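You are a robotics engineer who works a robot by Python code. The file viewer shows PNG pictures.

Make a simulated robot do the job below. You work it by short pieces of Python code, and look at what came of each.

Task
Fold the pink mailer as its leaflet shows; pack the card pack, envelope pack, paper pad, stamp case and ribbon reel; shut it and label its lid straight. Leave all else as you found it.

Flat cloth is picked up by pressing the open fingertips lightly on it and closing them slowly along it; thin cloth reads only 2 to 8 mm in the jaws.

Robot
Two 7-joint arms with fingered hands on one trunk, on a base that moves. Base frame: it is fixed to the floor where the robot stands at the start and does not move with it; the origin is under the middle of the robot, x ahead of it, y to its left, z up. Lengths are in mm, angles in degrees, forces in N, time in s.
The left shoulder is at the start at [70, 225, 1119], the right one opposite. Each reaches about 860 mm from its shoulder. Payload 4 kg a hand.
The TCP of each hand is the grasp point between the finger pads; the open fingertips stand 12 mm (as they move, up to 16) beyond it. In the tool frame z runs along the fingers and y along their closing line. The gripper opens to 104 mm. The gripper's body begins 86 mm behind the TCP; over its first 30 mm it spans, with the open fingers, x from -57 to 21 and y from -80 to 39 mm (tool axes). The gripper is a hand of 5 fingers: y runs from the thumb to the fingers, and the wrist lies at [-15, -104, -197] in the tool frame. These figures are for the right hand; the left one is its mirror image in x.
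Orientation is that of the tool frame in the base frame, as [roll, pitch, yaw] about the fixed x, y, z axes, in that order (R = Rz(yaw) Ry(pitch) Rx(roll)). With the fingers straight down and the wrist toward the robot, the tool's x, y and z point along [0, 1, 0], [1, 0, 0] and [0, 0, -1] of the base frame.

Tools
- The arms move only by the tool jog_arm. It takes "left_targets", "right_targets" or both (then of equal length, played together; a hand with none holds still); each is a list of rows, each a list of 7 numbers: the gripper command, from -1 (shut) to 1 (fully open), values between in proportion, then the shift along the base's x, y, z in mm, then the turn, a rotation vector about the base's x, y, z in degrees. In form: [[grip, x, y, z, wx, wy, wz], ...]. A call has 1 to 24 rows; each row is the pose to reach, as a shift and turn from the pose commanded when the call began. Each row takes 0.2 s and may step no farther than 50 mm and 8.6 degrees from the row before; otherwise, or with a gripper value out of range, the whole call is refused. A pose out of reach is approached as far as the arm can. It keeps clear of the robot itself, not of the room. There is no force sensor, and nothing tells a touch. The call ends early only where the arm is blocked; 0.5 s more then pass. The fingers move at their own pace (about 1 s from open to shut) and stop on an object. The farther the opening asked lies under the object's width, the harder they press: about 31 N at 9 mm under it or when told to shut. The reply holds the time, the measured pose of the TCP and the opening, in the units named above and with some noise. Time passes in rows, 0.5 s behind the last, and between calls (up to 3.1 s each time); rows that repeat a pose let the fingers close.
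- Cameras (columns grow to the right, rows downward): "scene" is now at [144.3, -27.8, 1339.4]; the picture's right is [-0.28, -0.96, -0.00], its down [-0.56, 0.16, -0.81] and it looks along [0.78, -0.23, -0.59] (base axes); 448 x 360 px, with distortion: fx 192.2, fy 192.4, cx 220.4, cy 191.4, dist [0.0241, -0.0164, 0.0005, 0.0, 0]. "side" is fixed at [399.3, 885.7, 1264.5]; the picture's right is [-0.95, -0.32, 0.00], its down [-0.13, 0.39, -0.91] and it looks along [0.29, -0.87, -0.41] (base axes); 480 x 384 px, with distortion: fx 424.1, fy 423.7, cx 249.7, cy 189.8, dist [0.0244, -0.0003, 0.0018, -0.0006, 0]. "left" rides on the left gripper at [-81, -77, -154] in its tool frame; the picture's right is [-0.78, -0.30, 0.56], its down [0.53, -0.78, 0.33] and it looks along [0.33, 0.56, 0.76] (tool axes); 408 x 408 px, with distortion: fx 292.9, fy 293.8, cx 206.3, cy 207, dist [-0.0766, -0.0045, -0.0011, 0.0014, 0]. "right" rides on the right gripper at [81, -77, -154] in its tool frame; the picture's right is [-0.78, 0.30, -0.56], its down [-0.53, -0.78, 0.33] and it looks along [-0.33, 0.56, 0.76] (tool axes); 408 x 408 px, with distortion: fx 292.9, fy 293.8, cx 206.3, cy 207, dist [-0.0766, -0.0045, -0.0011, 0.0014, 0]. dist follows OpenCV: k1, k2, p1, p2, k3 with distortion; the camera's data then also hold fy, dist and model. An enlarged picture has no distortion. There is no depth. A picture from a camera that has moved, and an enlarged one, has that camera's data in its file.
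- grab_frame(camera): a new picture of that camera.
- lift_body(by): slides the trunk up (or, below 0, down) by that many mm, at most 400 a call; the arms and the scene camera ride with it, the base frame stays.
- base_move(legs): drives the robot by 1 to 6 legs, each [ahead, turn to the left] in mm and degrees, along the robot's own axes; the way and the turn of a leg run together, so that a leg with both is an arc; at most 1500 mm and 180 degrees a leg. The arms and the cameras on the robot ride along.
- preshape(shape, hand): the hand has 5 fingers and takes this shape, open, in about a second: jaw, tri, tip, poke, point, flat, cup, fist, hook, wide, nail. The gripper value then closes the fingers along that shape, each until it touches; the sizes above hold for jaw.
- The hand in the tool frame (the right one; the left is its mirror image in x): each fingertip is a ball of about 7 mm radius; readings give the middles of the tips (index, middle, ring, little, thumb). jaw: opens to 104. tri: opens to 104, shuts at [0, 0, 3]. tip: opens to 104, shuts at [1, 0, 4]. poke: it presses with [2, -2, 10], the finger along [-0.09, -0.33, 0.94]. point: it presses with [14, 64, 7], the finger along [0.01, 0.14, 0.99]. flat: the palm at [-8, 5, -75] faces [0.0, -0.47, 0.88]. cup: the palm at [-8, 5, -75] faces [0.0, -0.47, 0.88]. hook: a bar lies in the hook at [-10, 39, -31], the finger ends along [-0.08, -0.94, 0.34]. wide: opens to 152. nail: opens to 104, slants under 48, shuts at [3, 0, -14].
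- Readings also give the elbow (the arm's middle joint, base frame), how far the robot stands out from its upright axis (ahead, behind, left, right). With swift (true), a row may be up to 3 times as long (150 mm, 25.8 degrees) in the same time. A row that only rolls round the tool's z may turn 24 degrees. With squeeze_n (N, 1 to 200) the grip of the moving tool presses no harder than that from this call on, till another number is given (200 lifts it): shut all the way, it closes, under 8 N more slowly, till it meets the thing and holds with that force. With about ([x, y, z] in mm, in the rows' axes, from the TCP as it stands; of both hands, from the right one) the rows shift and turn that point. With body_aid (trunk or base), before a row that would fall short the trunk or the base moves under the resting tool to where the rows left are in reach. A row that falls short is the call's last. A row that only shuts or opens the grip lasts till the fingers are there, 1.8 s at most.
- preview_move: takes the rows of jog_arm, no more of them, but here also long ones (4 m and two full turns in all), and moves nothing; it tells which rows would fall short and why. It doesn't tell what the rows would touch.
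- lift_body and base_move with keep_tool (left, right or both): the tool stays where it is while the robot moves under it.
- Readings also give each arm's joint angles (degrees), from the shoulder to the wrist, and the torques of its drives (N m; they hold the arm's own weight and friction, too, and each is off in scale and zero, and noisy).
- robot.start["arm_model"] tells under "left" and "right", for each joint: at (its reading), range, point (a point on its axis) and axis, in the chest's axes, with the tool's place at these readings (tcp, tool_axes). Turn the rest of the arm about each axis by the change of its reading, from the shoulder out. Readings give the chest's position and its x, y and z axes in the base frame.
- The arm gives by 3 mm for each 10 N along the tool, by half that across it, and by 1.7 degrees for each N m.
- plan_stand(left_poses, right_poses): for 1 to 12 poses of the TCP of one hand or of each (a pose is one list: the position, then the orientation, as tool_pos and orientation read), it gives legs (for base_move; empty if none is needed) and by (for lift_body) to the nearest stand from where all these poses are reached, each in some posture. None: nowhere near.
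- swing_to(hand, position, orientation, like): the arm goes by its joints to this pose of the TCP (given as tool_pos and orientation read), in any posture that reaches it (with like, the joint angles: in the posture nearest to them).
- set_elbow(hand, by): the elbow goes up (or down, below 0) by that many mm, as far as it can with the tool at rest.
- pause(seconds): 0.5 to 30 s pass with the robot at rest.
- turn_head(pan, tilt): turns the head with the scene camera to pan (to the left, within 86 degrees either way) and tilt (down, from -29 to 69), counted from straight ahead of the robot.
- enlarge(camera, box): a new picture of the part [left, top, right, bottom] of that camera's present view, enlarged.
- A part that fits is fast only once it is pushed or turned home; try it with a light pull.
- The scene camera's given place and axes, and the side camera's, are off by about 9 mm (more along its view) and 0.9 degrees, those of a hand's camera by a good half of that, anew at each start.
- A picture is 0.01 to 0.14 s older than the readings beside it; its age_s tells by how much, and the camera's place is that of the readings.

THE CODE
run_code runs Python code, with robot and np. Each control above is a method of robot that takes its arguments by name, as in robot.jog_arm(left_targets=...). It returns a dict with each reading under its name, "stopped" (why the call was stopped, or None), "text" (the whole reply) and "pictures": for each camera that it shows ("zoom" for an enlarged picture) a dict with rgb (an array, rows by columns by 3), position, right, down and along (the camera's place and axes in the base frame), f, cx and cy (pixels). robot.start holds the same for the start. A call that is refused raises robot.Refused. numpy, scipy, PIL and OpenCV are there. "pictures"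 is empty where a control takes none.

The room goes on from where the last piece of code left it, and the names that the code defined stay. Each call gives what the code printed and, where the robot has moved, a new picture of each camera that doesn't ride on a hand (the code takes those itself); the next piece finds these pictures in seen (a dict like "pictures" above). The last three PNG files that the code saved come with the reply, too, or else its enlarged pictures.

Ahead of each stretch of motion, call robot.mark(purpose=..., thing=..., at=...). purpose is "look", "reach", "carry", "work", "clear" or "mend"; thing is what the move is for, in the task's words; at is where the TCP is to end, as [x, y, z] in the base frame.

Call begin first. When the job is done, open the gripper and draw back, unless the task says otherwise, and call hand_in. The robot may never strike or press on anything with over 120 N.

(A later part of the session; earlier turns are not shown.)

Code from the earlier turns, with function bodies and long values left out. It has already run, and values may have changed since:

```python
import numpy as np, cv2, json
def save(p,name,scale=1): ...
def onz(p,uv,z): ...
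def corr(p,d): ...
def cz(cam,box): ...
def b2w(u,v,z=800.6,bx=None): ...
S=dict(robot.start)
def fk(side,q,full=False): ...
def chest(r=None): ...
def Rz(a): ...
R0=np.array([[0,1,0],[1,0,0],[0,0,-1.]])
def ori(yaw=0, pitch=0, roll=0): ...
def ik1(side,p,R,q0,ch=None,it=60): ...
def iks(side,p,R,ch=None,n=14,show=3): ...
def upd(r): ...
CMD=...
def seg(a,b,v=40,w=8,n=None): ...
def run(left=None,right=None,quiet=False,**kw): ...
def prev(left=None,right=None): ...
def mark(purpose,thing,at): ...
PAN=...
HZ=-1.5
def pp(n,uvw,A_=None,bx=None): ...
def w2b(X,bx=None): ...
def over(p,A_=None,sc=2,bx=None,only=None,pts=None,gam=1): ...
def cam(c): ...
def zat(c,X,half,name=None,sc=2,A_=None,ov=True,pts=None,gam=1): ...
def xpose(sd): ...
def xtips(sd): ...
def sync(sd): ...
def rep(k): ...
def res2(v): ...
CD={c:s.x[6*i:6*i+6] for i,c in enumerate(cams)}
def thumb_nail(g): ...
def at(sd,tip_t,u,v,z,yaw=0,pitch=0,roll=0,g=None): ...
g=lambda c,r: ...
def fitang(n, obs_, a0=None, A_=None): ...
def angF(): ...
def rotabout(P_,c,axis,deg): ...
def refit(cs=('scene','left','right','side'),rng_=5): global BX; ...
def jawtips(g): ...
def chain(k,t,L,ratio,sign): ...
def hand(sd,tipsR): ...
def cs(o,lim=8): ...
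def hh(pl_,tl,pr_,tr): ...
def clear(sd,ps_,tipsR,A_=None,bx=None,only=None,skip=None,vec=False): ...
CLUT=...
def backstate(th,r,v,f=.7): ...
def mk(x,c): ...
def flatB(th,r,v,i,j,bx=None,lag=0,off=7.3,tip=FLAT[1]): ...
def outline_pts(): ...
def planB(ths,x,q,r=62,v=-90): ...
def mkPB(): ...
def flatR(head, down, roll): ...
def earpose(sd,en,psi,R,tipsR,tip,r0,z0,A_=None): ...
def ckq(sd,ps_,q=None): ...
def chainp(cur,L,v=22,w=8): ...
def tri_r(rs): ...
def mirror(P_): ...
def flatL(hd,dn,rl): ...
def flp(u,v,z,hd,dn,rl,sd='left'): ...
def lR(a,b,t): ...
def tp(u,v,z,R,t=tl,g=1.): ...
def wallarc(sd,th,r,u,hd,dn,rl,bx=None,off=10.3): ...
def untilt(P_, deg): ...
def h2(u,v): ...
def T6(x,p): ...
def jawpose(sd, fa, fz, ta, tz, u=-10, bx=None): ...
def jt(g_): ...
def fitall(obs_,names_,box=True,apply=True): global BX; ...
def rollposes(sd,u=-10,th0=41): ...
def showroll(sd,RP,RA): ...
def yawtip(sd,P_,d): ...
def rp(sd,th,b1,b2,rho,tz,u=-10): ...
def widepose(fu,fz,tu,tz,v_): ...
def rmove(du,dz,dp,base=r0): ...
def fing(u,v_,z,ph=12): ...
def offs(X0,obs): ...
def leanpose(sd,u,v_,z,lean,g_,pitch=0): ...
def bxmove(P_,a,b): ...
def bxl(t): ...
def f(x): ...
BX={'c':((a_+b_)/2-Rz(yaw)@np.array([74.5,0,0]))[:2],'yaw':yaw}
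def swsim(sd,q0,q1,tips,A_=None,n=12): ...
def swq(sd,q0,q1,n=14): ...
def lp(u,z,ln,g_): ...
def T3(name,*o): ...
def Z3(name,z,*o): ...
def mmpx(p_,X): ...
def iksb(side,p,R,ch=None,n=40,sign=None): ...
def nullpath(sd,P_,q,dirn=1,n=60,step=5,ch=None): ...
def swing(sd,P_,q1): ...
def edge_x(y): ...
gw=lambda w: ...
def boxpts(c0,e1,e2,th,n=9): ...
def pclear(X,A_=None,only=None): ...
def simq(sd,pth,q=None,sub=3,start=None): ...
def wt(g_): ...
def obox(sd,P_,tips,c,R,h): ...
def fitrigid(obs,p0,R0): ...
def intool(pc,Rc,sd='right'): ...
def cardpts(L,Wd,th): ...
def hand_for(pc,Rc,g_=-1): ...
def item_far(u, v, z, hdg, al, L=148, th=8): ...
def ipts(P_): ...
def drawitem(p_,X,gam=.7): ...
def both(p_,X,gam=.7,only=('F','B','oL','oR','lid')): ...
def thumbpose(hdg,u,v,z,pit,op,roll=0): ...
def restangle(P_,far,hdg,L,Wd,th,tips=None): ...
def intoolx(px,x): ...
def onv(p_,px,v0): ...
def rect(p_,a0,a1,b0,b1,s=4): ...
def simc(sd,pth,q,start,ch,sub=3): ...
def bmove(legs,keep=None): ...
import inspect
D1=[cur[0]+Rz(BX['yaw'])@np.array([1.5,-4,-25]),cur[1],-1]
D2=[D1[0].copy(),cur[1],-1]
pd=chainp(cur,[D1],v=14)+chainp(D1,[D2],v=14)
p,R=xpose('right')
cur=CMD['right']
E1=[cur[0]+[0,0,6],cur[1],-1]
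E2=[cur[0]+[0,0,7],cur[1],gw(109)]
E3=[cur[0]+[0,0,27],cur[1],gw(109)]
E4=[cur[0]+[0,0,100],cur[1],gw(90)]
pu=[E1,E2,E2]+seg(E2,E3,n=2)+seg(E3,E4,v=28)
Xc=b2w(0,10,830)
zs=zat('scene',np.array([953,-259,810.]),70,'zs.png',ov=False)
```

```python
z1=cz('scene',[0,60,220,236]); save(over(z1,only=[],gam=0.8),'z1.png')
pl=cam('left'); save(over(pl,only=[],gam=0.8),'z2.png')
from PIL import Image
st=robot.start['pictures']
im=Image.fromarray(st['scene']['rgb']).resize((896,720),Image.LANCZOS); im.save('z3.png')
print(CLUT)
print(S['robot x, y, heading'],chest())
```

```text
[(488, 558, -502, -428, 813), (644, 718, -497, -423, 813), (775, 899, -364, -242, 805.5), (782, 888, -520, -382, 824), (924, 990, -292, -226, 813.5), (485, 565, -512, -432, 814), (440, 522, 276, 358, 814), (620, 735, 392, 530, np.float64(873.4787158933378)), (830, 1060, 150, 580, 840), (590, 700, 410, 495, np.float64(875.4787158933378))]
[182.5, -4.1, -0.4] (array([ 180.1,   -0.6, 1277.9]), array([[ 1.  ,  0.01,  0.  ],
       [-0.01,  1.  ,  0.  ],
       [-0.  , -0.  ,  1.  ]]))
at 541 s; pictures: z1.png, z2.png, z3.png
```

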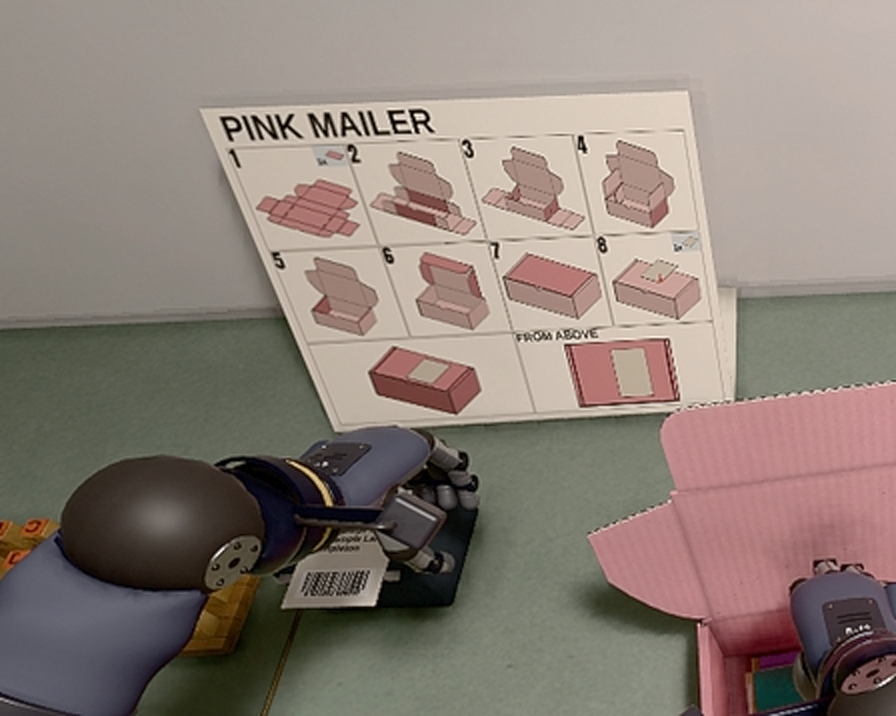

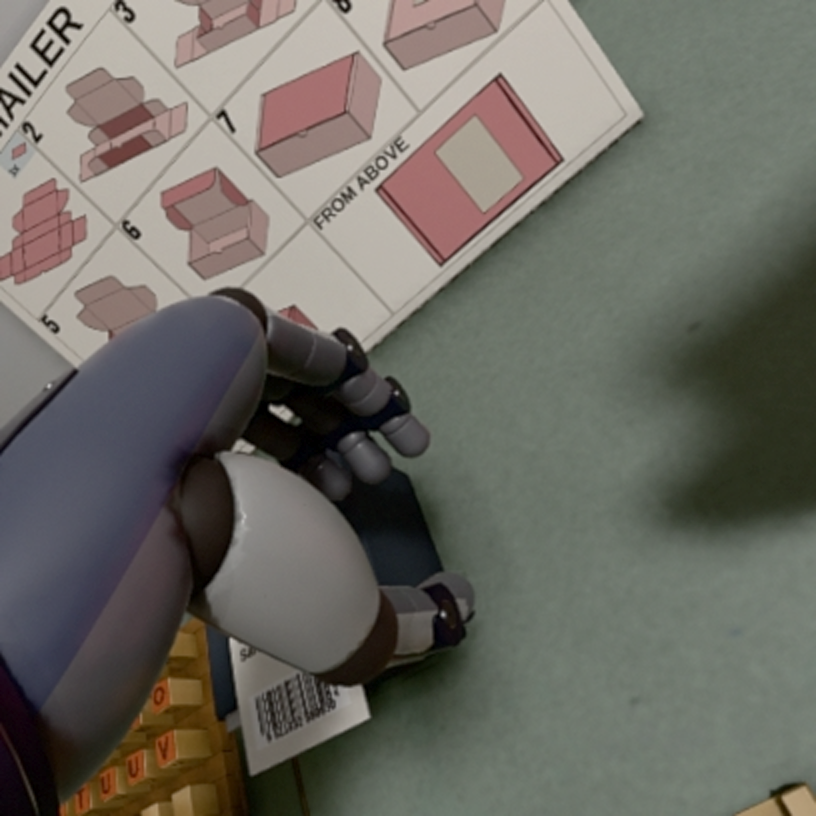

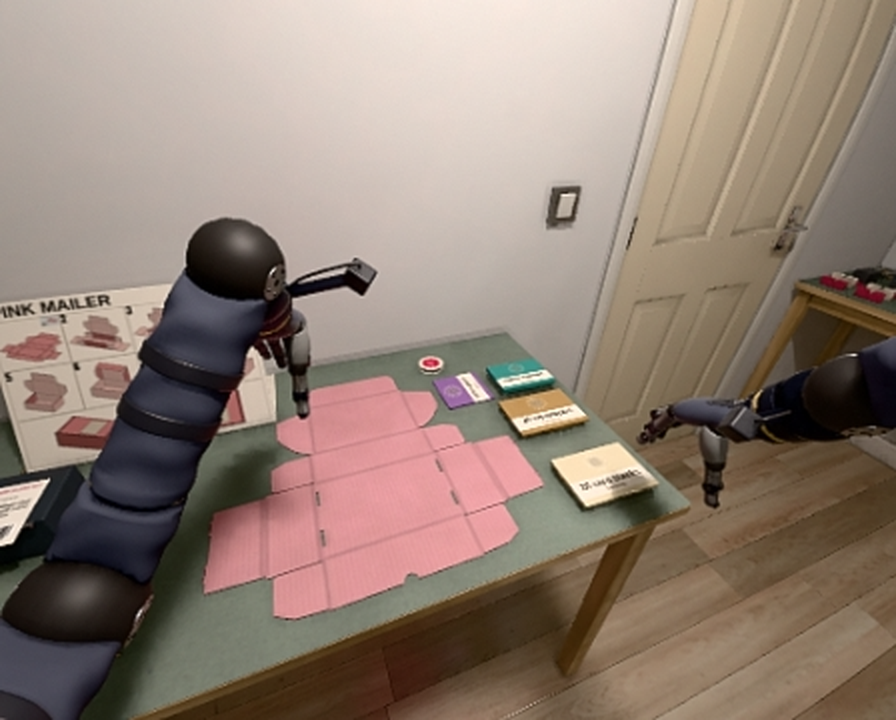

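```python
print(PAN['fL'],PAN['fR'],PAN['tuck'],PAN['lid'])
# reel centre
RC=Z3('reel',812.7,(zs,(471,333)))
print(robot.start['arm_model']['right'])
```

```text
('lid', ((0, 105.5), (1, 0)), [(152, 105.5), (288, 105.5), (265, 171), (214, 171), (182, 151), (163, 132), (155, 119)]) ('lid', ((0, -105.5), (-1, 0)), [(152, -105.5), (288, -105.5), (265, -171), (214, -171), (182, -151), (163, -132), (155, -119)]) ('lid', ((295.5, 0), (0, -1)), [(295.5, -100), (345, -100), (359, -94), (365, -80), (365, 80), (359, 94), (345, 100), (295.5, 100)]) ('B', ((150, 0), (0, -1)), [(150, -105.5), (295.5, -105.5), (295.5, 105.5), (150, 105.5)])
reel [array([ 957.6, -259.7])]
{'at': [-7.65, 146.35, -38.21, 122.87, 62.43, 8.11, 69.05], 'range': [[-66.0, 170.0], [-23.0, 147.0], [-147.0, 147.0], [2.0, 144.0], [-164.0, 164.0], [-115.0, 115.0], [-172.0, 172.0]], 'point': [[69.8, -154.8, 0.1], [69.8, -224.8, 0.1], [80.8, -279.7, 81.8], [121.0, -417.9, 263.5], [186.0, -445.9, 191.1], [303.1, -473.7, 18.1], [336.2, -473.7, -25.8]], 'axis': [[0.0, -1.0, 0.0002], [-0.9911, 0.0, 0.133], [0.1107, -0.554, 0.8251], [0.6709, 0.6542, 0.3492], [0.5557, -0.1319, -0.8208], [0.7457, -0.3574, 0.5623], [0.602, -0.0001, -0.7985]], 'slides': [False, False, False, False, False, False, False], 'tcp': [407.6, -458.7, -179.1], 'tool_axes': [[0.0, 1.0, -0.0001], [1.0, 0.0, 0.0003], [0.0003, -0.0001, -1.0]]}
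at 541 s; pictures: none, as the robot has not moved
```

```python
c0=chest(); 
def chz(dz=0,dx=0): return (c0[0]+[dx,0,dz],c0[1])
qR=np.array(S['right_joint angles']); qL=np.array(S['left_joint angles'])
g80=gw(84)
for hd in (0,15,30,45):
  for dz in (-120,-150,-190):
    GR=[np.array([955,-259,809.]),ori(hd,2,7),g80]
    L1=[[np.array([530,-120,945.]),ori(10,3,7),g80],[np.array([560,-250,965.]),ori(12,4,7),g80],[np.array([720,-300,870.-dz]),ori(hd,4,7),g80]]
    p1=chainp(CMD['right'],L1,v=45)
    o1=simc('right',p1,qR,CMD['right'],c0)
    s=[p1[-1][0]+[0,0,dz],p1[-1][1],g80]
    p2=chainp(s,[[GR[0]+[-15,0,45],GR[1],g80],GR],v=40)
    o2=simc('right',p2,o1[-1][1],s,chz(dz))
    Q=np.array([q for _,q in o1+o2])
    print(hd,dz,all(k for k,_ in o1),all(k for k,_ in o2),np.abs(np.diff(Q,axis=0)).max().round(),o1[-1][1].round(),o2[-1][1].round())
```

```text
0 -120 False True 19.0 [ 115.   62. -141.  113.   43.  -33.   82.] [  84.   21. -121.   36.  112.  -27.   15.]
0 -150 False True 18.0 [ 121.   63. -142.  115.   50.  -35.   76.] [  88.   23. -121.   41.  109.  -29.   19.]
0 -190 False True 18.0 [ 127.   65. -141.  116.   59.  -39.   69.] [  93.   25. -121.   45.  107.  -32.   22.]
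15 -120 False True 18.0 [ 119.   62. -147.  108.   62.  -19.   53.] [  78.   17. -106.   19.  129.  -38.  -26.]
15 -150 False True 18.0 [ 124.   63. -147.  110.   71.  -22.   45.] [  83.   21. -110.   28.  127.  -37.  -20.]
15 -190 False True 18.0 [ 131.   64. -147.  111.   81.  -27.   37.] [  88.   24. -113.   34.  126.  -38.  -15.]
30 -120 False False 35.0 [ 114.   63. -140.  102.  108.  -19.   -6.] [ 72.  23. -80.  28. 111. -47. -39.]
30 -150 False False 29.0 [ 119.   65. -140.  103.  108.  -23.   -5.] [ 78.  22. -91.  24. 122. -48. -41.]
30 -190 False False 22.0 [ 124.   66. -139.  104.  109.  -29.   -4.] [  84.   18. -105.   16.  137.  -52.  -44.]
45 -120 False False 34.0 [ 103.   64. -126.   94.  129.  -32.  -40.] [ 72.  24. -79.  28. 118. -56. -56.]
45 -150 False False 30.0 [ 109.   65. -128.   95.  128.  -35.  -37.] [ 76.  24. -85.  27. 123. -57. -55.]
45 -190 False False 33.0 [ 116.   65. -130.   97.  128.  -39.  -34.] [ 81.  13. -92.   2. 134. -68. -64.]
at 541 s; pictures: none, as the robot has not moved
```

```python
def simlift(sd,P_,q,dz0,dz1,dx0=0,dx1=0,n=8):
    ok=True
    for k in range(1,n+1):
        q,o=ik1(sd,P_[0],P_[1],q,chz(dz0+(dz1-dz0)*k/n,dx0+(dx1-dx0)*k/n)); ok&=o
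    return ok,q
for hd in (0,8,15):
  for dz in (-140,-160,-190):
    GR=[np.array([955,-259,809.]),ori(hd,2,7),g80]
    L1=[[np.array([528,-80,922.]),ori(10,3,7),g80],[np.array([548,-200,912.]),ori(10,3,7),g80],[np.array([640,-280,895.]),ori(hd,4,7),g80],[np.array([760,-290,880.]),ori(hd,4,7),g80]]
    p1=chainp(CMD['right'],L1,v=45)
    o1=simc('right',p1,qR,CMD['right'],c0)
    okl,ql=simlift('right',p1[-1],o1[-1][1],0,dz)
    s=p1[-1]
    p2=chainp(s,[[GR[0]+[-15,0,45],GR[1],g80],GR],v=40)
    o2=simc('right',p2,ql,s,chz(dz))
    Q=np.array([q for _,q in o1]); Q2=np.array([q for _,q in o2])
    print(hd,dz,all(k for k,_ in o1),okl,all(k for k,_ in o2),np.abs(np.diff(Q,axis=0)).max().round(),o1[-1][1].round(),ql.round(),o2[-1][1].round())
print('left')
for hd,pt in ((20,50),(10,50),(0,50),(20,35),(0,35)):
  for dz in (-150,):
    L1=[[np.array([680,450,965.]),ori(hd/2,pt/2,0),-0.6],[np.array([790,600,960.]),ori(hd,pt,0),-0.8]]
    p1=chainp(CMD['left'],L1,v=45)
    o1=simc('left',p1,qL,CMD['left'],c0)
    okl,ql=simlift('left',p1[-1],o1[-1][1],0,dz)
    s=p1[-1]
    p2=chainp(s,[[np.array([920,620,925.]),s[1],-0.8],[np.array([915,545,925.]),s[1],-0.8]],v=40)
    o2=simc('left',p2,ql,s,chz(dz))
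    print(hd,pt,dz,all(k for k,_ in o1),okl,all(k for k,_ in o2),o1[-1][1].round(),ql.round(),o2[-3][1].round(),o2[-1][1].round())
```

```text
0 -140 True True True 9.0 [  86.   54. -124.   96.   29.  -29.   90.] [ 111.   59. -131.  107.   55.  -36.   71.] [  85.   24. -116.   39.  104.  -30.   19.]
0 -160 True True True 9.0 [  86.   54. -124.   96.   29.  -29.   90.] [ 115.   60. -131.  108.   59.  -38.   68.] [  88.   25. -116.   42.  103.  -31.   21.]
0 -190 True True True 9.0 [  86.   54. -124.   96.   29.  -29.   90.] [ 119.   60. -131.  108.   65.  -40.   64.] [  91.   26. -117.   45.  102.  -33.   22.]
8 -140 True True True 9.0 [  90.   53. -129.   93.   32.  -20.   83.] [ 122.   54. -147.  104.   63.  -22.   64.] [  84.   22. -116.   34.  121.  -31.   -4.]
8 -160 True True True 9.0 [  90.   53. -129.   93.   32.  -20.   83.] [ 125.   54. -147.  105.   69.  -24.   59.] [  87.   24. -117.   37.  120.  -32.   -1.]
8 -190 True True True 9.0 [  90.   53. -129.   93.   32.  -20.   83.] [ 129.   55. -147.  106.   77.  -26.   53.] [  91.   25. -118.   40.  119.  -34.    1.]
15 -140 True True True 10.0 [  94.   51. -136.   91.   37.  -11.   76.] [ 121.   54. -147.  102.   79.  -18.   42.] [  81.   20. -109.   25.  127.  -37.  -21.]
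15 -160 True True True 10.0 [  94.   51. -136.   91.   37.  -11.   76.] [ 124.   55. -147.  103.   84.  -20.   38.] [  84.   22. -111.   30.  127.  -37.  -18.]
15 -190 True True True 10.0 [  94.   51. -136.   91.   37.  -11.   76.] [ 128.   56. -146.  103.   91.  -24.   33.] [  88.   24. -114.   34.  127.  -38.  -15.]
left
20 50 -150 True True True [ 4. 38. 13. 76. 13. -4. 23.] [  4.  50.  17.  93.  20. -24.  27.] [ 39.  46. -12.  54.  23.  -9.  20.] [ 31.  34.   3.  71.   7. -20.  20.]
10 50 -150 True True True [ 3. 55. -5. 70. 38. 10. 19.] [-3. 64. 11. 87. 42. -9. 22.] [ 58.  59. -63.  46.  46.  10.  32.] [ 33.  48. -14.  66.  37. -10.  10.]
0 50 -150 True True True [ 16.  67. -36.  60.  42.  27.  32.] [ 11.  85. -26.  79.  54.  15.  32.] [ 63.  55. -66.  30.   9.  28.  69.] [ 49.  60. -50.  58.  16.   9.  55.]
20 35 -150 True True True [  6.  47.   7.  79.  26. -23.  21.] [ 10.  59.  10.  91.  34. -41.  24.] [ 48.  46. -15.  51.  38. -28.   3.] [ 39.  42.  -9.  69.  20. -37.  20.]
0 35 -150 True True True [ 10.  53.   3.  65. 103. -26. -56.] [ 10.  74.  -1.  78.  96. -25. -25.] [ 61.  46. -15.  27.  92. -39. -62.] [ 46.  52. -23.  57.  78. -29. -27.]
at 541 s; pictures: none, as the robot has not moved
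```

```python
s0=corr(st['side'],CD['side']); s1=cam('side')
a=np.hstack([s0['rgb'][80:384,0:240],s1['rgb'][80:384,0:240]])
Image.fromarray(a).resize((a.shape[1]*2,a.shape[0]*2),Image.LANCZOS).save('z1.png')
BLn=Z3('BL',804,(z1,(331,431))); BRn=Z3('BR',804,(z1,(726,412)))
sc0=corr(st['scene'],CD['scene'])
print(onz(sc0,h2(24,472),804),onz(sc0,h2(266,428),804))
im=Image.fromarray(st['scene']['rgb'][130:250,0:160]).resize((960,720),Image.LANCZOS); im.save('z2.png')
```

```text
BL [array([834.6, 581.4])]
BR [array([858.3, 164.2])]
[825.98 544.88 804.  ] [826.79 134.48 804.  ]
at 541 s; pictures: z1.png, z2.png
```

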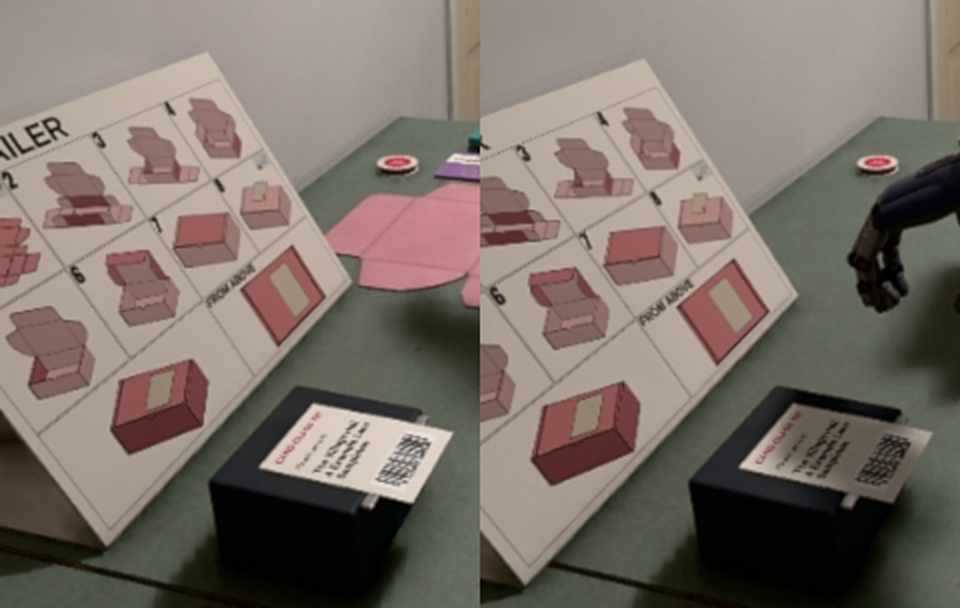

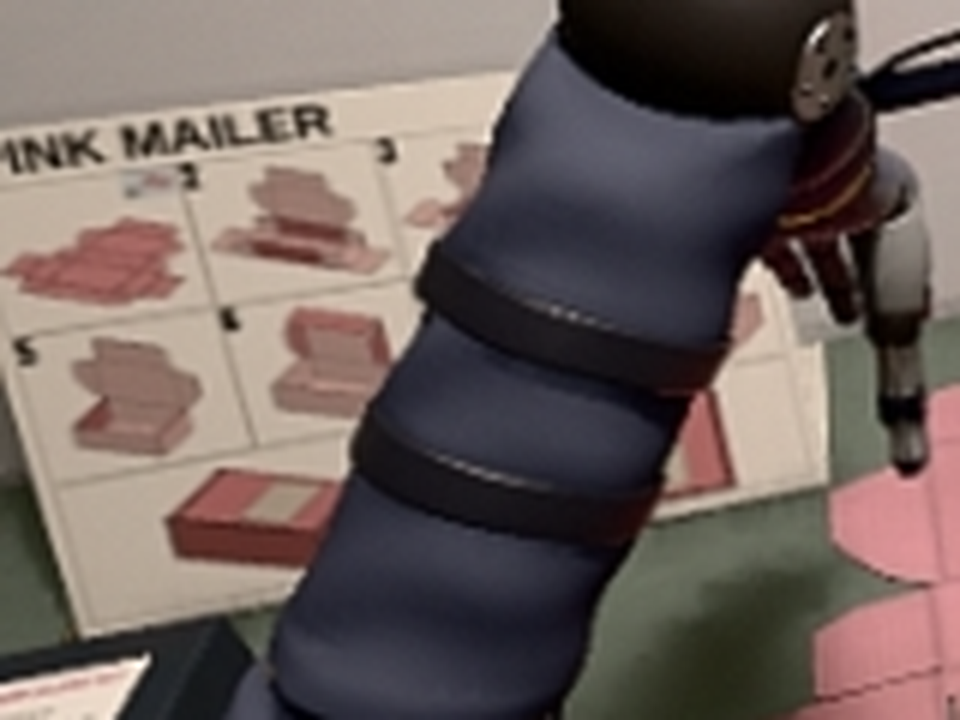

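```python
for nm,(pa,pb) in {'BL':((53,353.5),(23,372.5)),'BR':((175,223),(158.5,228))}.items():
    print(nm,onz(s0,np.array(pa),804),onz(s1,np.array(pb),804))
BLl=np.array([834.5,579,805.]); BRl=np.array([860,160,805.])
ex=(BRl-BLl)/np.linalg.norm(BRl-BLl); back=np.cross([0,0,1],ex); 
up=np.array([0,0,np.cos(np.radians(30))])+back*0.5
nrm=np.cross(ex,up)
print(ex,back,up,nrm)
def leafd(X,r):
    D=X-BLl; a=D@ex; b=D@up; c=D@nrm
    return np.sqrt((a-np.clip(a,0,420))**2+(b-np.clip(b,0,300))**2+np.maximum(0,np.abs(c+2)-2)**2)-r
gL=-0.85
C,r,nm=hand('left',jt(gL))
RL=ori(12,52,0)
for tip in ([935,640,935],[935,620,935],[935,600,935],[935,590,935]):
    X=C@RL.T+tip; d=leafd(X,r); i=d.argmin(); print(tip,round(d[i],1),nm[i],'depth of TCP',-(np.array(tip)-BLl)@nrm)
    print({n:round(d[[j for j in range(len(nm)) if nm[j]==n]].min()) for n in set(nm)})
```

```text
BL [818.06 534.91 804.  ] [832.04 575.35 804.  ]
BR [840.34 122.09 804.  ] [864.4 155.4 804. ]
[ 0.06 -1.    0.  ] [ 1.    0.06 -0.  ] [0.5  0.03 0.87] [-0.86 -0.05  0.5 ]
[935, 640, 935] 35.7 index depth of TCP 25.083920822505377
{'little': 88, 'indextip': 42, 'flange': 107, 'middle': 55, 'littletip': 89, 'thumbtip': 43, 'wrist': 130, 'strut': 122, 'camera': 102, 'palm': 48, 'index': 36, 'thumbbase': 42, 'middletip': 60, 'ring': 73, 'ringtip': 75, 'thumb': 41}
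[935, 620, 935] 16.3 index depth of TCP 24.03175548139744
{'little': 69, 'indextip': 23, 'flange': 103, 'middle': 36, 'littletip': 69, 'thumbtip': 23, 'wrist': 127, 'strut': 123, 'camera': 103, 'palm': 38, 'index': 16, 'thumbbase': 27, 'middletip': 40, 'ring': 53, 'ringtip': 55, 'thumb': 21}
[935, 600, 935] -2.9 index depth of TCP 22.979590140289517
{'little': 49, 'indextip': 6, 'flange': 101, 'middle': 16, 'littletip': 49, 'thumbtip': 3, 'wrist': 126, 'strut': 124, 'camera': 104, 'palm': 34, 'index': -3, 'thumbbase': 19, 'middletip': 20, 'ring': 34, 'ringtip': 35, 'thumb': 2}
[935, 590, 935] -8.0 index depth of TCP 22.453507469735555
{'little': 39, 'indextip': 3, 'flange': 102, 'middle': 6, 'littletip': 39, 'thumbtip': -7, 'wrist': 127, 'strut': 125, 'camera': 105, 'palm': 35, 'index': -8, 'thumbbase': 19, 'middletip': 11, 'ring': 24, 'ringtip': 25, 'thumb': -7}
at 541 s; pictures: none, as the robot has not moved
```

```python
CLUT[:]=[(488,558,-502,-428,813),(644,718,-497,-423,813),(795,875,-492,-410,813),(440,522,276,358,814),(620,735,392,530,874),(590,700,410,495,876),(560,780,560,760,850)]
dz=-140
L1=[[np.array([528,-80,922.]),ori(10,3,7),g80],[np.array([548,-200,912.]),ori(10,3,7),g80],[np.array([640,-280,895.]),ori(0,4,7),g80],[np.array([790,-285,875.]),ori(0,3,7),g80]]
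pr=chainp(CMD['right'],L1,v=45)
L2=[[np.array([670,440,965.]),ori(6,22,0),-0.5],[np.array([810,630,965.]),RL,gL]]
pl_=chainp(CMD['left'],L2,v=30,w=5)
print(len(pr),len(pl_))
for sd,pp_,q0,tf in (('right',pr,qR,wt),('left',pl_,qL,jt)):
    o=simc(sd,pp_,q0,CMD[sd],c0)
    for (ok,q),P_ in zip(o,pp_):
        d=clear(sd,P_,tf(P_[2])); k=min(d,key=lambda k:d[k][0])
        C,r,nm=hand(sd,tf(P_[2])); 
        print(sd,ok,q.round(),P_[0].round(),k,round(d[k][0]),d[k][1],round(leafd(C@P_[1].T+P_[0],r).min()))
    print(simlift(sd,pp_[-1],o[-1][1],0,dz))
prev(left=pl_,right=pr)
```

```text
13 13
right True [  69.   23. -111.  134.   16.  -90.  111.] [519.  -0. 924.] lid 26 ringtip 339
right True [  70.   32. -114.  137.   13.  -85.  110.] [523. -40. 923.] lid 28 ringtip 354
right True [  72.   41. -117.  140.   10.  -80.  108.] [528. -80. 922.] fR 27 ring 373
right True [  74.   50. -120.  141.    7.  -72.  105.] [ 535. -120.  919.] fR 22 middle 393
right True [  77.   59. -123.  140.    5.  -63.  101.] [ 541. -160.  915.] fR 26 index 415
right True [  79.   68. -125.  138.    5.  -53.   97.] [ 548. -200.  912.] fR 50 index 440
right True [  81.   70. -124.  133.    8.  -49.   96.] [ 579. -227.  906.] fR 72 index 445
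right True [  82.   70. -124.  127.   11.  -45.   96.] [ 609. -253.  901.] table 86 thumbtip 454
right True [  83.   70. -123.  121.   14.  -42.   96.] [ 640. -280.  895.] table 80 thumbtip 467
right True [  84.   65. -123.  114.   18.  -38.   94.] [ 678. -281.  890.] table 75 thumbtip 455
right True [  85.   60. -123.  106.   23.  -34.   92.] [ 715. -282.  885.] table 70 thumbtip 446
right True [  86.   54. -124.   97.   29.  -30.   90.] [ 752. -284.  880.] table 65 thumbtip 439
right True [  87.   48. -126.   88.   36.  -25.   86.] [ 790. -285.  875.] table 60 thumbtip 435
(True, array([ 111.91,   52.41, -134.2 ,   99.36,   61.36,  -31.83,   69.16]))
left True [-13.  52.   4. 125.  32. -63.  30.] [637. 355. 943.] things 62 ringtip 218
left True [-16.  52.   8. 124.  32. -58.  29.] [646. 376. 949.] things 59 thumbtip 214
left True [-19.  51.  12. 122.  31. -53.  27.] [654. 397. 954.] things 60 thumbtip 211
left True [-21.  50.  15. 120.  31. -48.  26.] [662. 419. 960.] things 63 thumbtip 208
left True [-22.  49.  18. 117.  31. -43.  25.] [670. 440. 965.] things 69 thumbtip 204
left True [-21.  49.  17. 112.  31. -36.  23.] [688. 464. 965.] things 68 thumbtip 189
left True [-18.  49.  16. 107.  32. -30.  21.] [705. 488. 965.] things 68 thumbtip 175
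left True [-16.  50.  15. 101.  32. -24.  20.] [722. 511. 965.] things 70 thumbtip 160
left True [-12.  51.  12.  94.  33. -17.  18.] [740. 535. 965.] things 70 thumbtip 145
left True [ -8.  52.   9.  87.  35. -10.  17.] [758. 559. 965.] things 76 thumbtip 130
left True [-3. 53.  3. 79. 36. -2. 17.] [775. 582. 965.] things 91 thumbtip 115
left True [ 4. 55. -4. 70. 37.  6. 19.] [792. 606. 965.] things 95 thumbtip 102
left True [ 12.  55. -13.  60.  36.  15.  22.] [810. 630. 965.] things 99 wrist 96
(True, array([ 6.67, 65.2 ,  0.47, 77.72, 41.32, -3.09, 22.96]))
every row is in reach
at 541 s; pictures: scene, side
```

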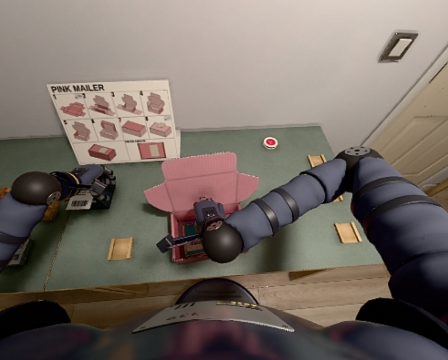

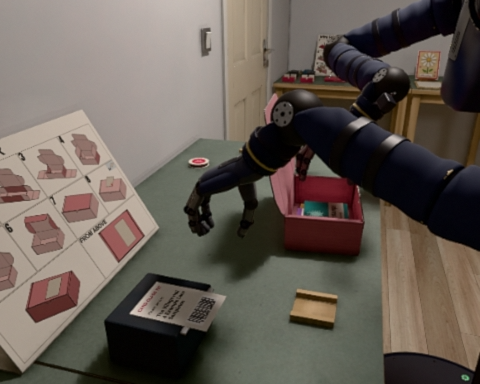

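```python
def elbow(sd,q,ch): return ch[1]@fk(sd,q,True)[2][3]+ch[0]
o=simc('left',pl_,qL,CMD['left'],c0); ok,ql=simlift('left',pl_[-1],o[-1][1],0,dz)
s=pl_[-1]
pp2=chainp(s,[[np.array([925,628,925.]),RL,gL],[np.array([925,563,925.]),RL,gL]],v=30)
for (ok,q),P_ in zip(simc('left',pp2,ql,s,chz(dz)),pp2):
    C,r,nm=hand('left',jt(gL)); d=leafd(C@P_[1].T+P_[0],r)
    print(ok,q.round(),P_[0].round(),elbow('left',q,chz(dz)).round(),round(d.min(),1),nm[d.argmin()], round(-(P_[0]-BLl)@nrm))
```

```text
True [16. 64. -9. 72. 42. -1. 22.] [833. 630. 957.] [ 315.  519. 1003.] 74.5 indextip -75
True [ 26.  63. -19.  66.  42.   1.  22.] [856. 629. 949.] [ 339.  514. 1006.] 55.0 indextip -51
True [ 35.  61. -30.  59.  42.   4.  24.] [879. 629. 941.] [ 365.  508. 1012.] 39.7 indextip -27
True [ 45.  59. -41.  51.  41.   7.  27.] [902. 628. 933.] [ 393.  498. 1019.] 32.3 index -3
True [ 54.  55. -52.  41.  38.  12.  33.] [925. 628. 925.] [ 425.  483. 1028.] 25.5 index 21
True [ 47.  54. -40.  48.  40.   6.  24.] [925. 606. 925.] [ 414.  481. 1009.] 4.8 index 20
True [ 40.  51. -27.  54.  38.   1.  17.] [925. 585. 925.] [408. 472. 985.] -8.3 thumb 19
True [ 36.  47. -17.  59.  34.  -4.  13.] [925. 563. 925.] [405. 458. 962.] -7.8 index 17
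at 541 s; pictures: none, as the robot has not moved
```

```python
mark('reach','ribbon reel',[955,-259,809])
if run(left=pl_,right=pr):
    r_=upd(robot.lift_body(by=-140,keep_tool='both')); print(r_.get('stopped'))
    rep('left'); rep('right'); print(chest())
zr=zat('right',np.array([955,-259,810.]),80,'zr.png',ov=False)
zs=zat('scene',np.array([955,-259,810.]),70,'zs.png',ov=False)
pl=cam('left'); save(over(pl,only=[],gam=0.8,pts=np.array([BLl+up*t for t in (0,100,140,200,300)])),'zl.png')
```

```text
left t 545.0 pos [812.17 629.49 963.3 ] err(box) [ 2.07 -0.84 -1.7 ] rot err [ 0.33  0.04 -0.59] gap 6.6 q [ 14.  56. -16.  58.  36.  17.  23.]
right t 545.0 pos [ 785.51 -283.31  876.72] err(box) [-4.17  2.36  1.72] rot err [-0.03 -0.24 -0.11] gap 84.8 q [  84.   50. -122.   89.   35.  -27.   85.]
None
left t 547.7 pos [812.63 629.64 964.73] err(box) [ 2.54 -0.77 -0.27] rot err [ 0.41 -0.05 -0.4 ] gap 6.6 q [ 7. 66. -1. 77. 44. -2. 20.]
right t 547.7 pos [ 786.33 -284.08  876.64] err(box) [-3.48  1.47  1.64] rot err [-0.07 -0.17 -0.09] gap 84.8 q [ 110.   54. -130.  101.   60.  -34.   69.]
(array([ 180. ,   -0.9, 1138.7]), array([[ 1.  ,  0.01,  0.  ],
       [-0.01,  1.  ,  0.  ],
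       [-0.  ,  0.  ,  1.  ]]))
at 548 s; pictures: scene, side, zr.png, zs.png, zl.png
```

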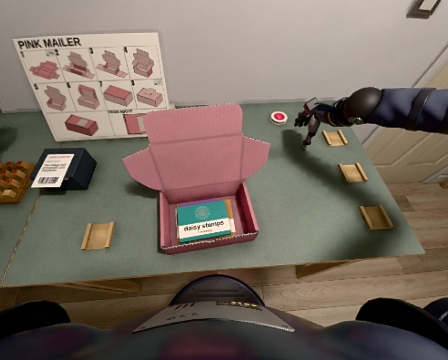

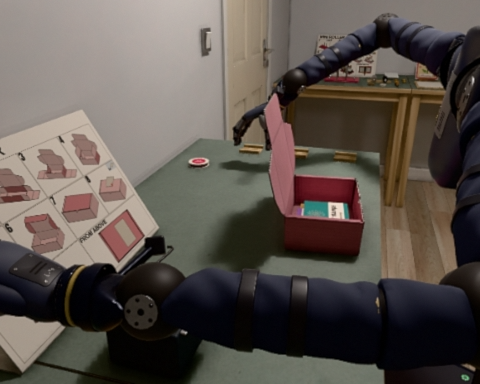

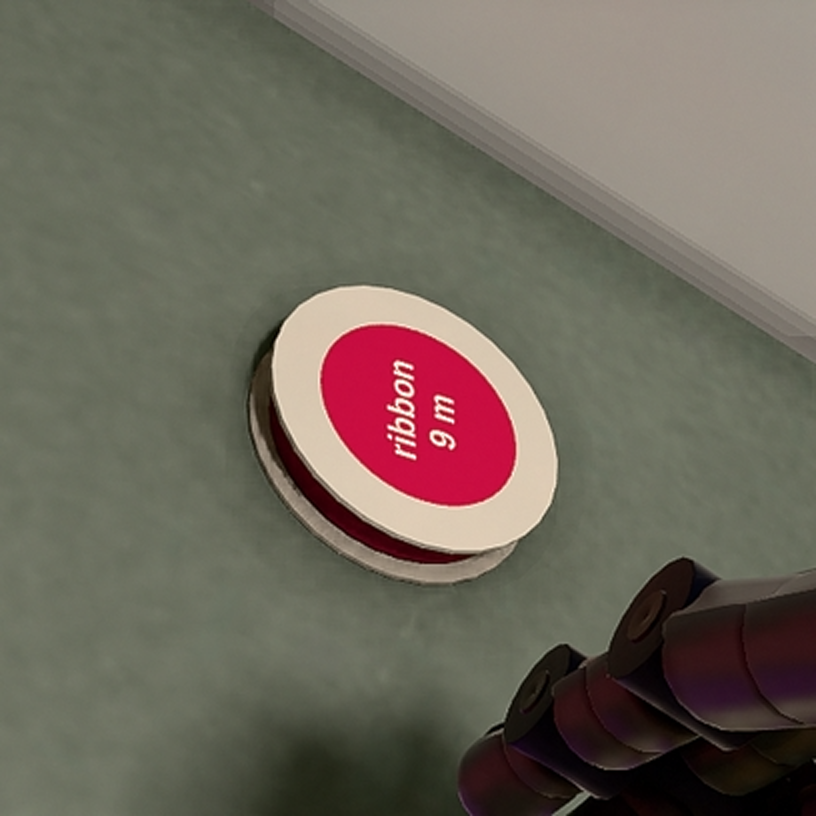

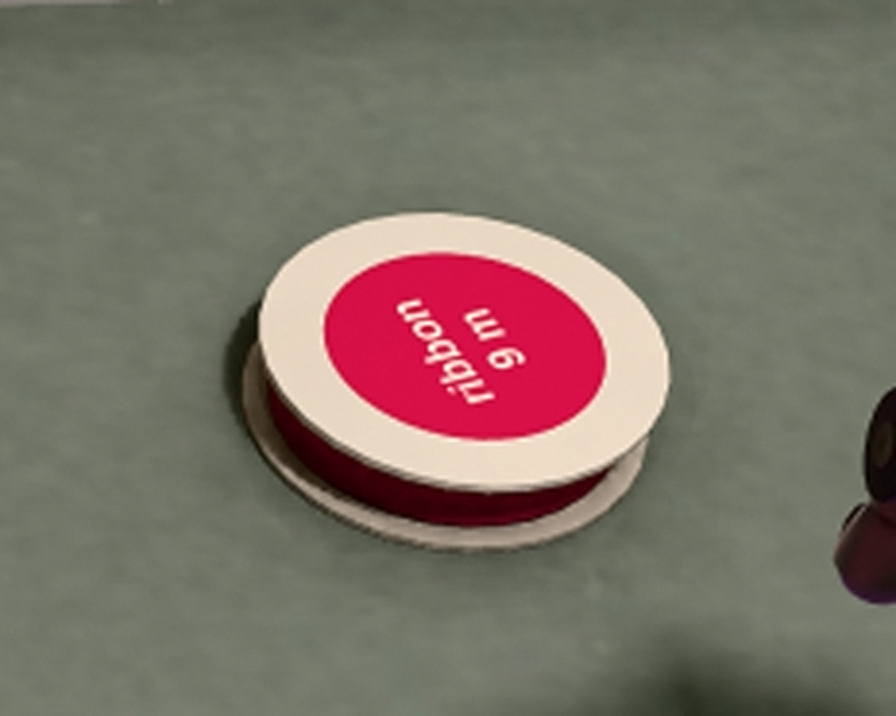

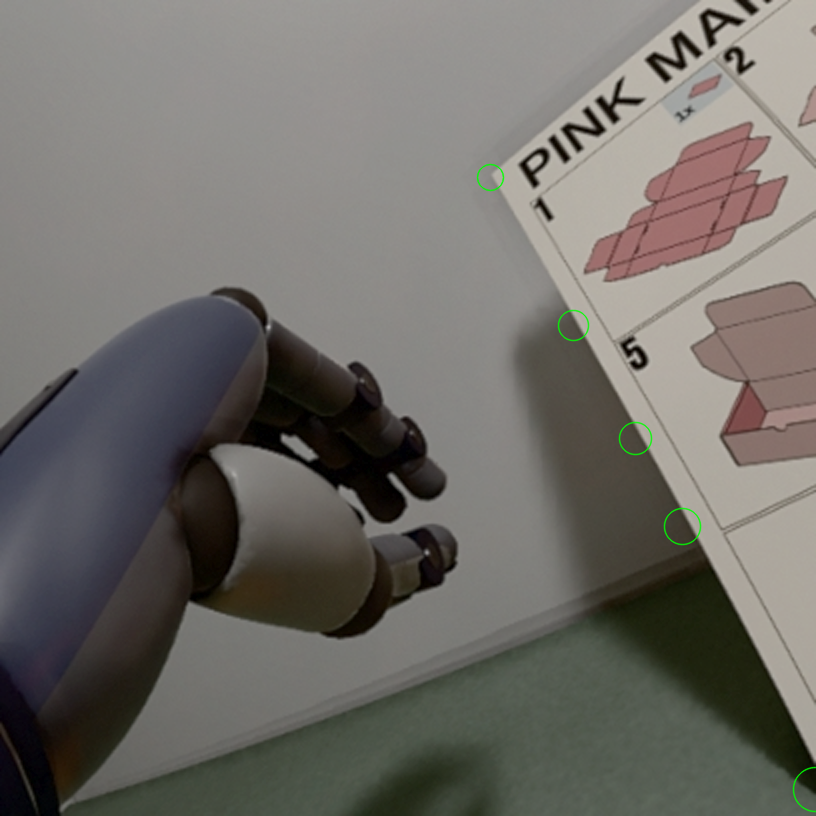

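```python
RC=T3('reel',(zr,(418,413)),(zs,(464,345)))
Z3('reel',812.7,(zr,(418,413)),(zs,(464,345)))
Z3('wall',800,(zr,(280,20)),(zr,(800,355)))
for px in ((272,370),(557,460),(360,286),(480,551)): print(np.linalg.norm(onz(zr,h2(*px),812.7)[:2]-onz(zr,h2(418,413),812.7)[:2]))
for w_ in (84,64): 
    print(w_, (wt(gw(w_))@ori(0,2,7).T).round(1))
p,R=xpose('right'); print(((xtips('right')-p)@R).round(1))
```

```text
reel [ 951.9 -257.9  816.2] [1.1, 1.1]
reel [array([ 954.1, -258.7]), array([ 958. , -259.7])]
wall [array([1058.4, -194.3]), array([1064.7, -345.9])]
31.28967132315535
32.32462746799203
31.66993747364146
32.604118456299446
84 [[ 49.2   6.4  -3.2]
 [ 49.2 -10.3  -6.1]
 [ 50.1 -27.5  -4.1]
 [ 47.4 -44.5  11.5]
 [-49.8   0.8  -6.4]]
64 [[ 39.2   6.7  -5. ]
 [ 39.2 -10.1  -7.7]
 [ 40.1 -27.1  -5.7]
 [ 38.5 -44.    8.6]
 [-39.8   0.9  -7.5]]
[[  6.4  48.6   3.2]
 [-11.   48.5   3.6]
 [-27.3  50.5   0.2]
 [-43.4  49.5 -15.4]
 [ -0.7 -50.6   2.3]]
at 548 s; pictures: none, as the robot has not moved
```

```python
s=CMD['left']
PP0=[np.array([922,622,926.]),RL,gL]; PP1=[np.array([924,562,926.]),RL,gL]
pp2=chainp(s,[PP0],v=32)+seg(PP0,PP1,v=12)
print(prev(left=pp2))
mark('mend','leaflet stand',PP1[0])
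run(left=pp2)
s1=cam('side'); sc1=cam('scene')
z1=cz('scene',[0,10,220,186]); save(over(z1,only=[],gam=0.8),'z1.png')
pl=cam('left'); save(over(pl,only=[],gam=0.8,pts=np.array([BLl+[0,-40,0]+up*t for t in (0,100,140,200,300)])),'zl.png')
```

```text
every row is in reach
True
left t 550.8 pos [925.13 559.5  926.66] err(box) [ 0.73 -2.64  0.66] rot err [ 0.33 -0.05 -0.4 ] gap 7.8 q [ 36.  47. -17.  60.  36.  -4.  12.]
at 551 s; pictures: scene, side, z1.png, zl.png
```

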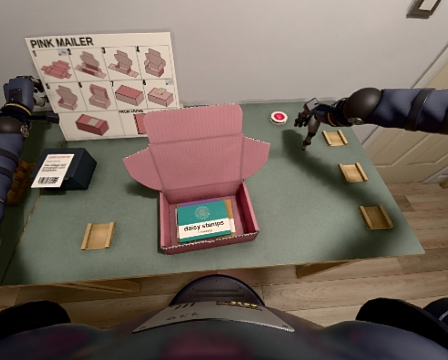

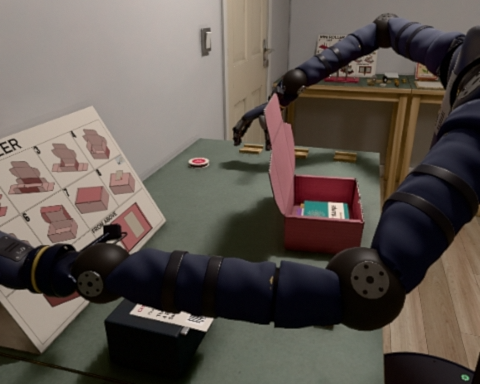

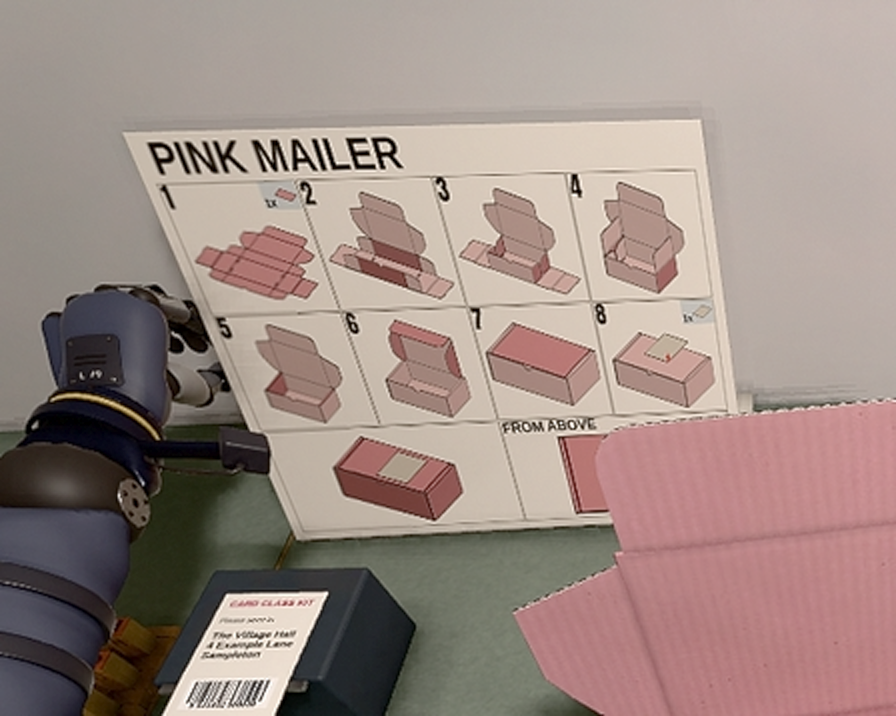

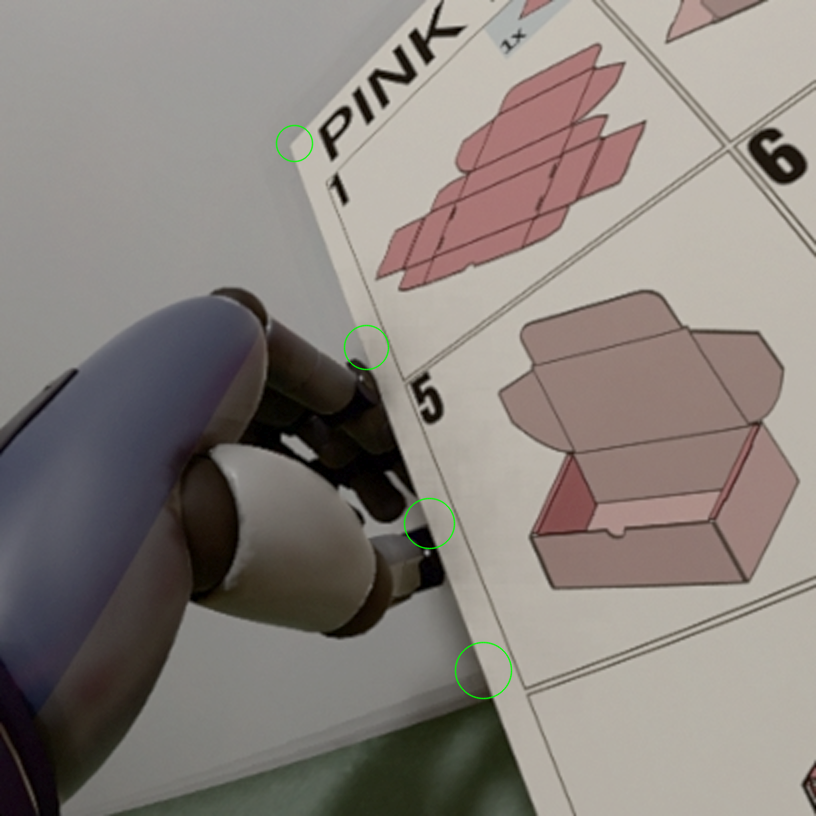

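```python
print(onz(s1,np.array([41,351.]),804),onz(s1,np.array([165,222.]),804))
print(R0)
```

```text
[838.13 536.37 804.  ] [864.74 125.07 804.  ]
[[ 0.  1.  0.]
 [ 1.  0.  0.]
 [ 0.  0. -1.]]
at 551 s; pictures: none, as the robot has not moved
```

```python
HZ_=HZ
def fpt(sd,th,ph,r,d,off):
    n='fR' if sd=='right' else 'fL'; sg=-1 if sd=='right' else 1
    return pp(n,[150+r,sg*(105.5+d),-3-off],{'lid':th,n:ph})
def fpose(sd,th,ph,r=92,d=50,hd=0,pt=0,rl=57,g=1.0,off=8):
    sg=1 if sd=='right' else -1
    R=Rz(BX['yaw'])@ori(sg*hd,pt,sg*rl); t=jt(g)[0]*[sg,1,1]
    return [fpt(sd,th,ph,r,d,off)-R@t,R,g]
print(HZ, w2b(fpt('right',0,90,92,50,0)), w2b(pp('lid',[150,0,0],{'lid':90})), w2b(pp('sR',PAN['sR'][2])), w2b(pp('iR',PAN['iR'][2]))[:2])
sched=[(-17,0),(-2,10),(9,20),(11,32),(11,45),(10,60),(10,76),(10,93),(20,93),(30,93),(40,93),(48,93)]
c0=chest()
for rl,hd,pt in ((57,0,0),(50,10,0),(45,0,10)):
  print('---',rl,hd,pt)
  for sd in ('right','left'):
    P0=fpose(sd,*sched[0],rl=rl,hd=hd,pt=pt)
    sol=iks(sd,P0[0],P0[1],chz(0,-185),n=30,show=0)
    print(sd,[q.round().astype(int).tolist() for m,q,el in sol[:3]])
    ps=[fpose(sd,*s_,rl=rl,hd=hd,pt=pt) for s_ in sched]
    o=simc(sd,ps,sol[0][1],P0,chz(0,-185))
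    for s_,P_,(ok,q) in list(zip(sched,ps,o))[::1 if sd=='right' and rl==57 else 11]:
        n='fR' if sd=='right' else 'fL'
        d=clear(sd,P_,jt(1.0),{'lid':s_[0],'fR':s_[1],'fL':s_[1]},skip=['indextip'])
        print(s_,ok,q.round(),P_[0].round(),{k:(round(v[0]),v[1]) for k,v in d.items() if v[0]<12})
```

```text
-1.5 [  24.5 -107.   166. ] [74.5  0.  72.5] [[ -71.5 -116.    72.5]
 [  71.5 -116.    72.5]
 [  71.5 -109.5   72.5]
 [ -71.5 -109.5   72.5]] [[ -71.5 -111.    74. ]
 [  71.5 -111.    74. ]]
--- 57 0 0
right [[52, 49, -50, 93, 100, -43, 31], [38, 34, -22, 93, 82, -62, 32], [57, 52, -59, 93, 105, -38, 30]]
(-17, 0) True [ 52.  49. -50.  93. 100. -43.  31.] [ 592. -132.  959.] {'fR': (-2, 'index')}
(-2, 10) True [ 50.  55. -50. 101. 100. -41.  35.] [ 561. -138.  966.] {'fR': (3, 'middletip')}
(9, 20) True [ 47.  59. -49. 106.  99. -38.  37.] [ 535. -141.  963.] {'fR': (1, 'middletip')}
(11, 32) True [ 46.  61. -50. 109.  99. -37.  38.] [ 521. -140.  960.] {'fR': (3, 'middletip')}
(11, 45) True [ 45.  62. -50. 112.  97. -35.  40.] [ 510. -136.  958.] {'fR': (5, 'middletip')}
(10, 60) True [ 45.  63. -51. 114.  95. -34.  43.] [ 501. -129.  958.] {'fR': (7, 'middletip')}
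(10, 76) True [ 45.  63. -52. 116.  91. -33.  47.] [ 492. -118.  956.] {'fR': (8, 'middletip')}
(10, 93) True [ 45.  62. -53. 118.  85. -32.  52.] [ 485. -105.  955.] {'fR': (9, 'middletip')}
(20, 93) True [ 42.  63. -53. 120.  84. -30.  52.] [ 472. -107.  943.] {'fR': (9, 'middletip')}
(30, 93) True [ 40.  65. -54. 121.  83. -27.  52.] [ 462. -109.  928.] {'fR': (9, 'middletip')}
(40, 93) True [ 37.  65. -55. 121.  82. -25.  50.] [ 454. -110.  912.] {'fR': (10, 'middletip')}
(48, 93) True [ 36.  65. -56. 121.  82. -23.  49.] [ 449. -110.  898.] {'eFR': (8, 'middletip'), 'fR': (10, 'middletip'), 'oR': (3, 'middletip'), 'sR': (2, 'middletip'), 'iR': (6, 'middletip')}
left [[54, 73, -65, 116, -109, 22, -105], [70, 74, -82, 116, 70, -18, 80], [16, 41, -5, 116, 66, -59, 53]]
(-17, 0) True [  54.   73.  -65.  116. -109.   22. -105.] [542. 187. 959.] {'fL': (-2, 'index')}
(48, 93) True [  13.   72.  -43.  138. -164.   28.  -65.] [413. 123. 898.] {'eFL': (8, 'middletip'), 'fL': (10, 'middletip'), 'oL': (3, 'middletip'), 'sL': (2, 'middletip'), 'iL': (6, 'middletip')}
--- 50 10 0
right [[53, 43, -42, 84, 99, -60, 19], [63, 48, -59, 84, 110, -51, 16], [51, 41, -39, 84, 97, -62, 19]]
(-17, 0) True [ 53.  43. -42.  84.  99. -60.  19.] [ 596. -142.  960.] {'fR': (0, 'index')}
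(48, 93) True [ 31.  59. -42. 116.  92. -42.  30.] [ 453. -121.  898.] {'eFR': (10, 'middletip'), 'fR': (11, 'middletip'), 'oR': (4, 'middletip'), 'sR': (4, 'middletip'), 'iR': (8, 'middletip')}
left [[48, 69, -51, 109, -87, 36, -136], [26, 51, -14, 109, 79, -59, 42], [42, 66, -43, 109, 90, -40, 45]]
(-17, 0) True [  48.   69.  -51.  109.  -87.   36. -136.] [543. 198. 960.] {'fL': (0, 'index')}
(48, 93) True [  30.   77.  -54.  135. -135.   25.  -94.] [413. 134. 898.] {'eFL': (10, 'middletip'), 'fL': (11, 'middletip'), 'oL': (4, 'middletip'), 'sL': (4, 'middletip'), 'iL': (8, 'middletip')}
--- 45 0 10
right [[58, 53, -60, 104, 69, -36, 58], [57, 53, -60, 104, 69, -36, 57], [34, 32, -20, 104, 59, -62, 41]]
(-17, 0) True [ 58.  53. -60. 104.  69. -36.  58.] [ 592. -125.  953.] {'fR': (-7, 'index')}
(48, 93) True [ 35.  64. -57. 131.  34. -33.  86.] [ 449. -104.  892.] {'eFR': (11, 'middletip'), 'fR': (11, 'index'), 'oR': (6, 'middletip'), 'sR': (5, 'middletip'), 'iR': (10, 'middletip')}
left [[20, -3, 16, 124, 28, -91, 26], [17, 9, 9, 124, 34, -85, 37], [31, 61, -35, 124, 41, -48, 86]]
(-17, 0) True [ 20.  -3.  16. 124.  28. -91.  26.] [544. 180. 953.] {'fL': (-7, 'index')}
(48, 93) False [-11. -13.   8. 144.  24. -80.  21.] [414. 116. 892.] {'eFL': (11, 'middletip'), 'fL': (11, 'index'), 'oL': (6, 'middletip'), 'sL': (5, 'middletip'), 'iL': (10, 'middletip')}
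at 551 s; pictures: none, as the robot has not moved
```

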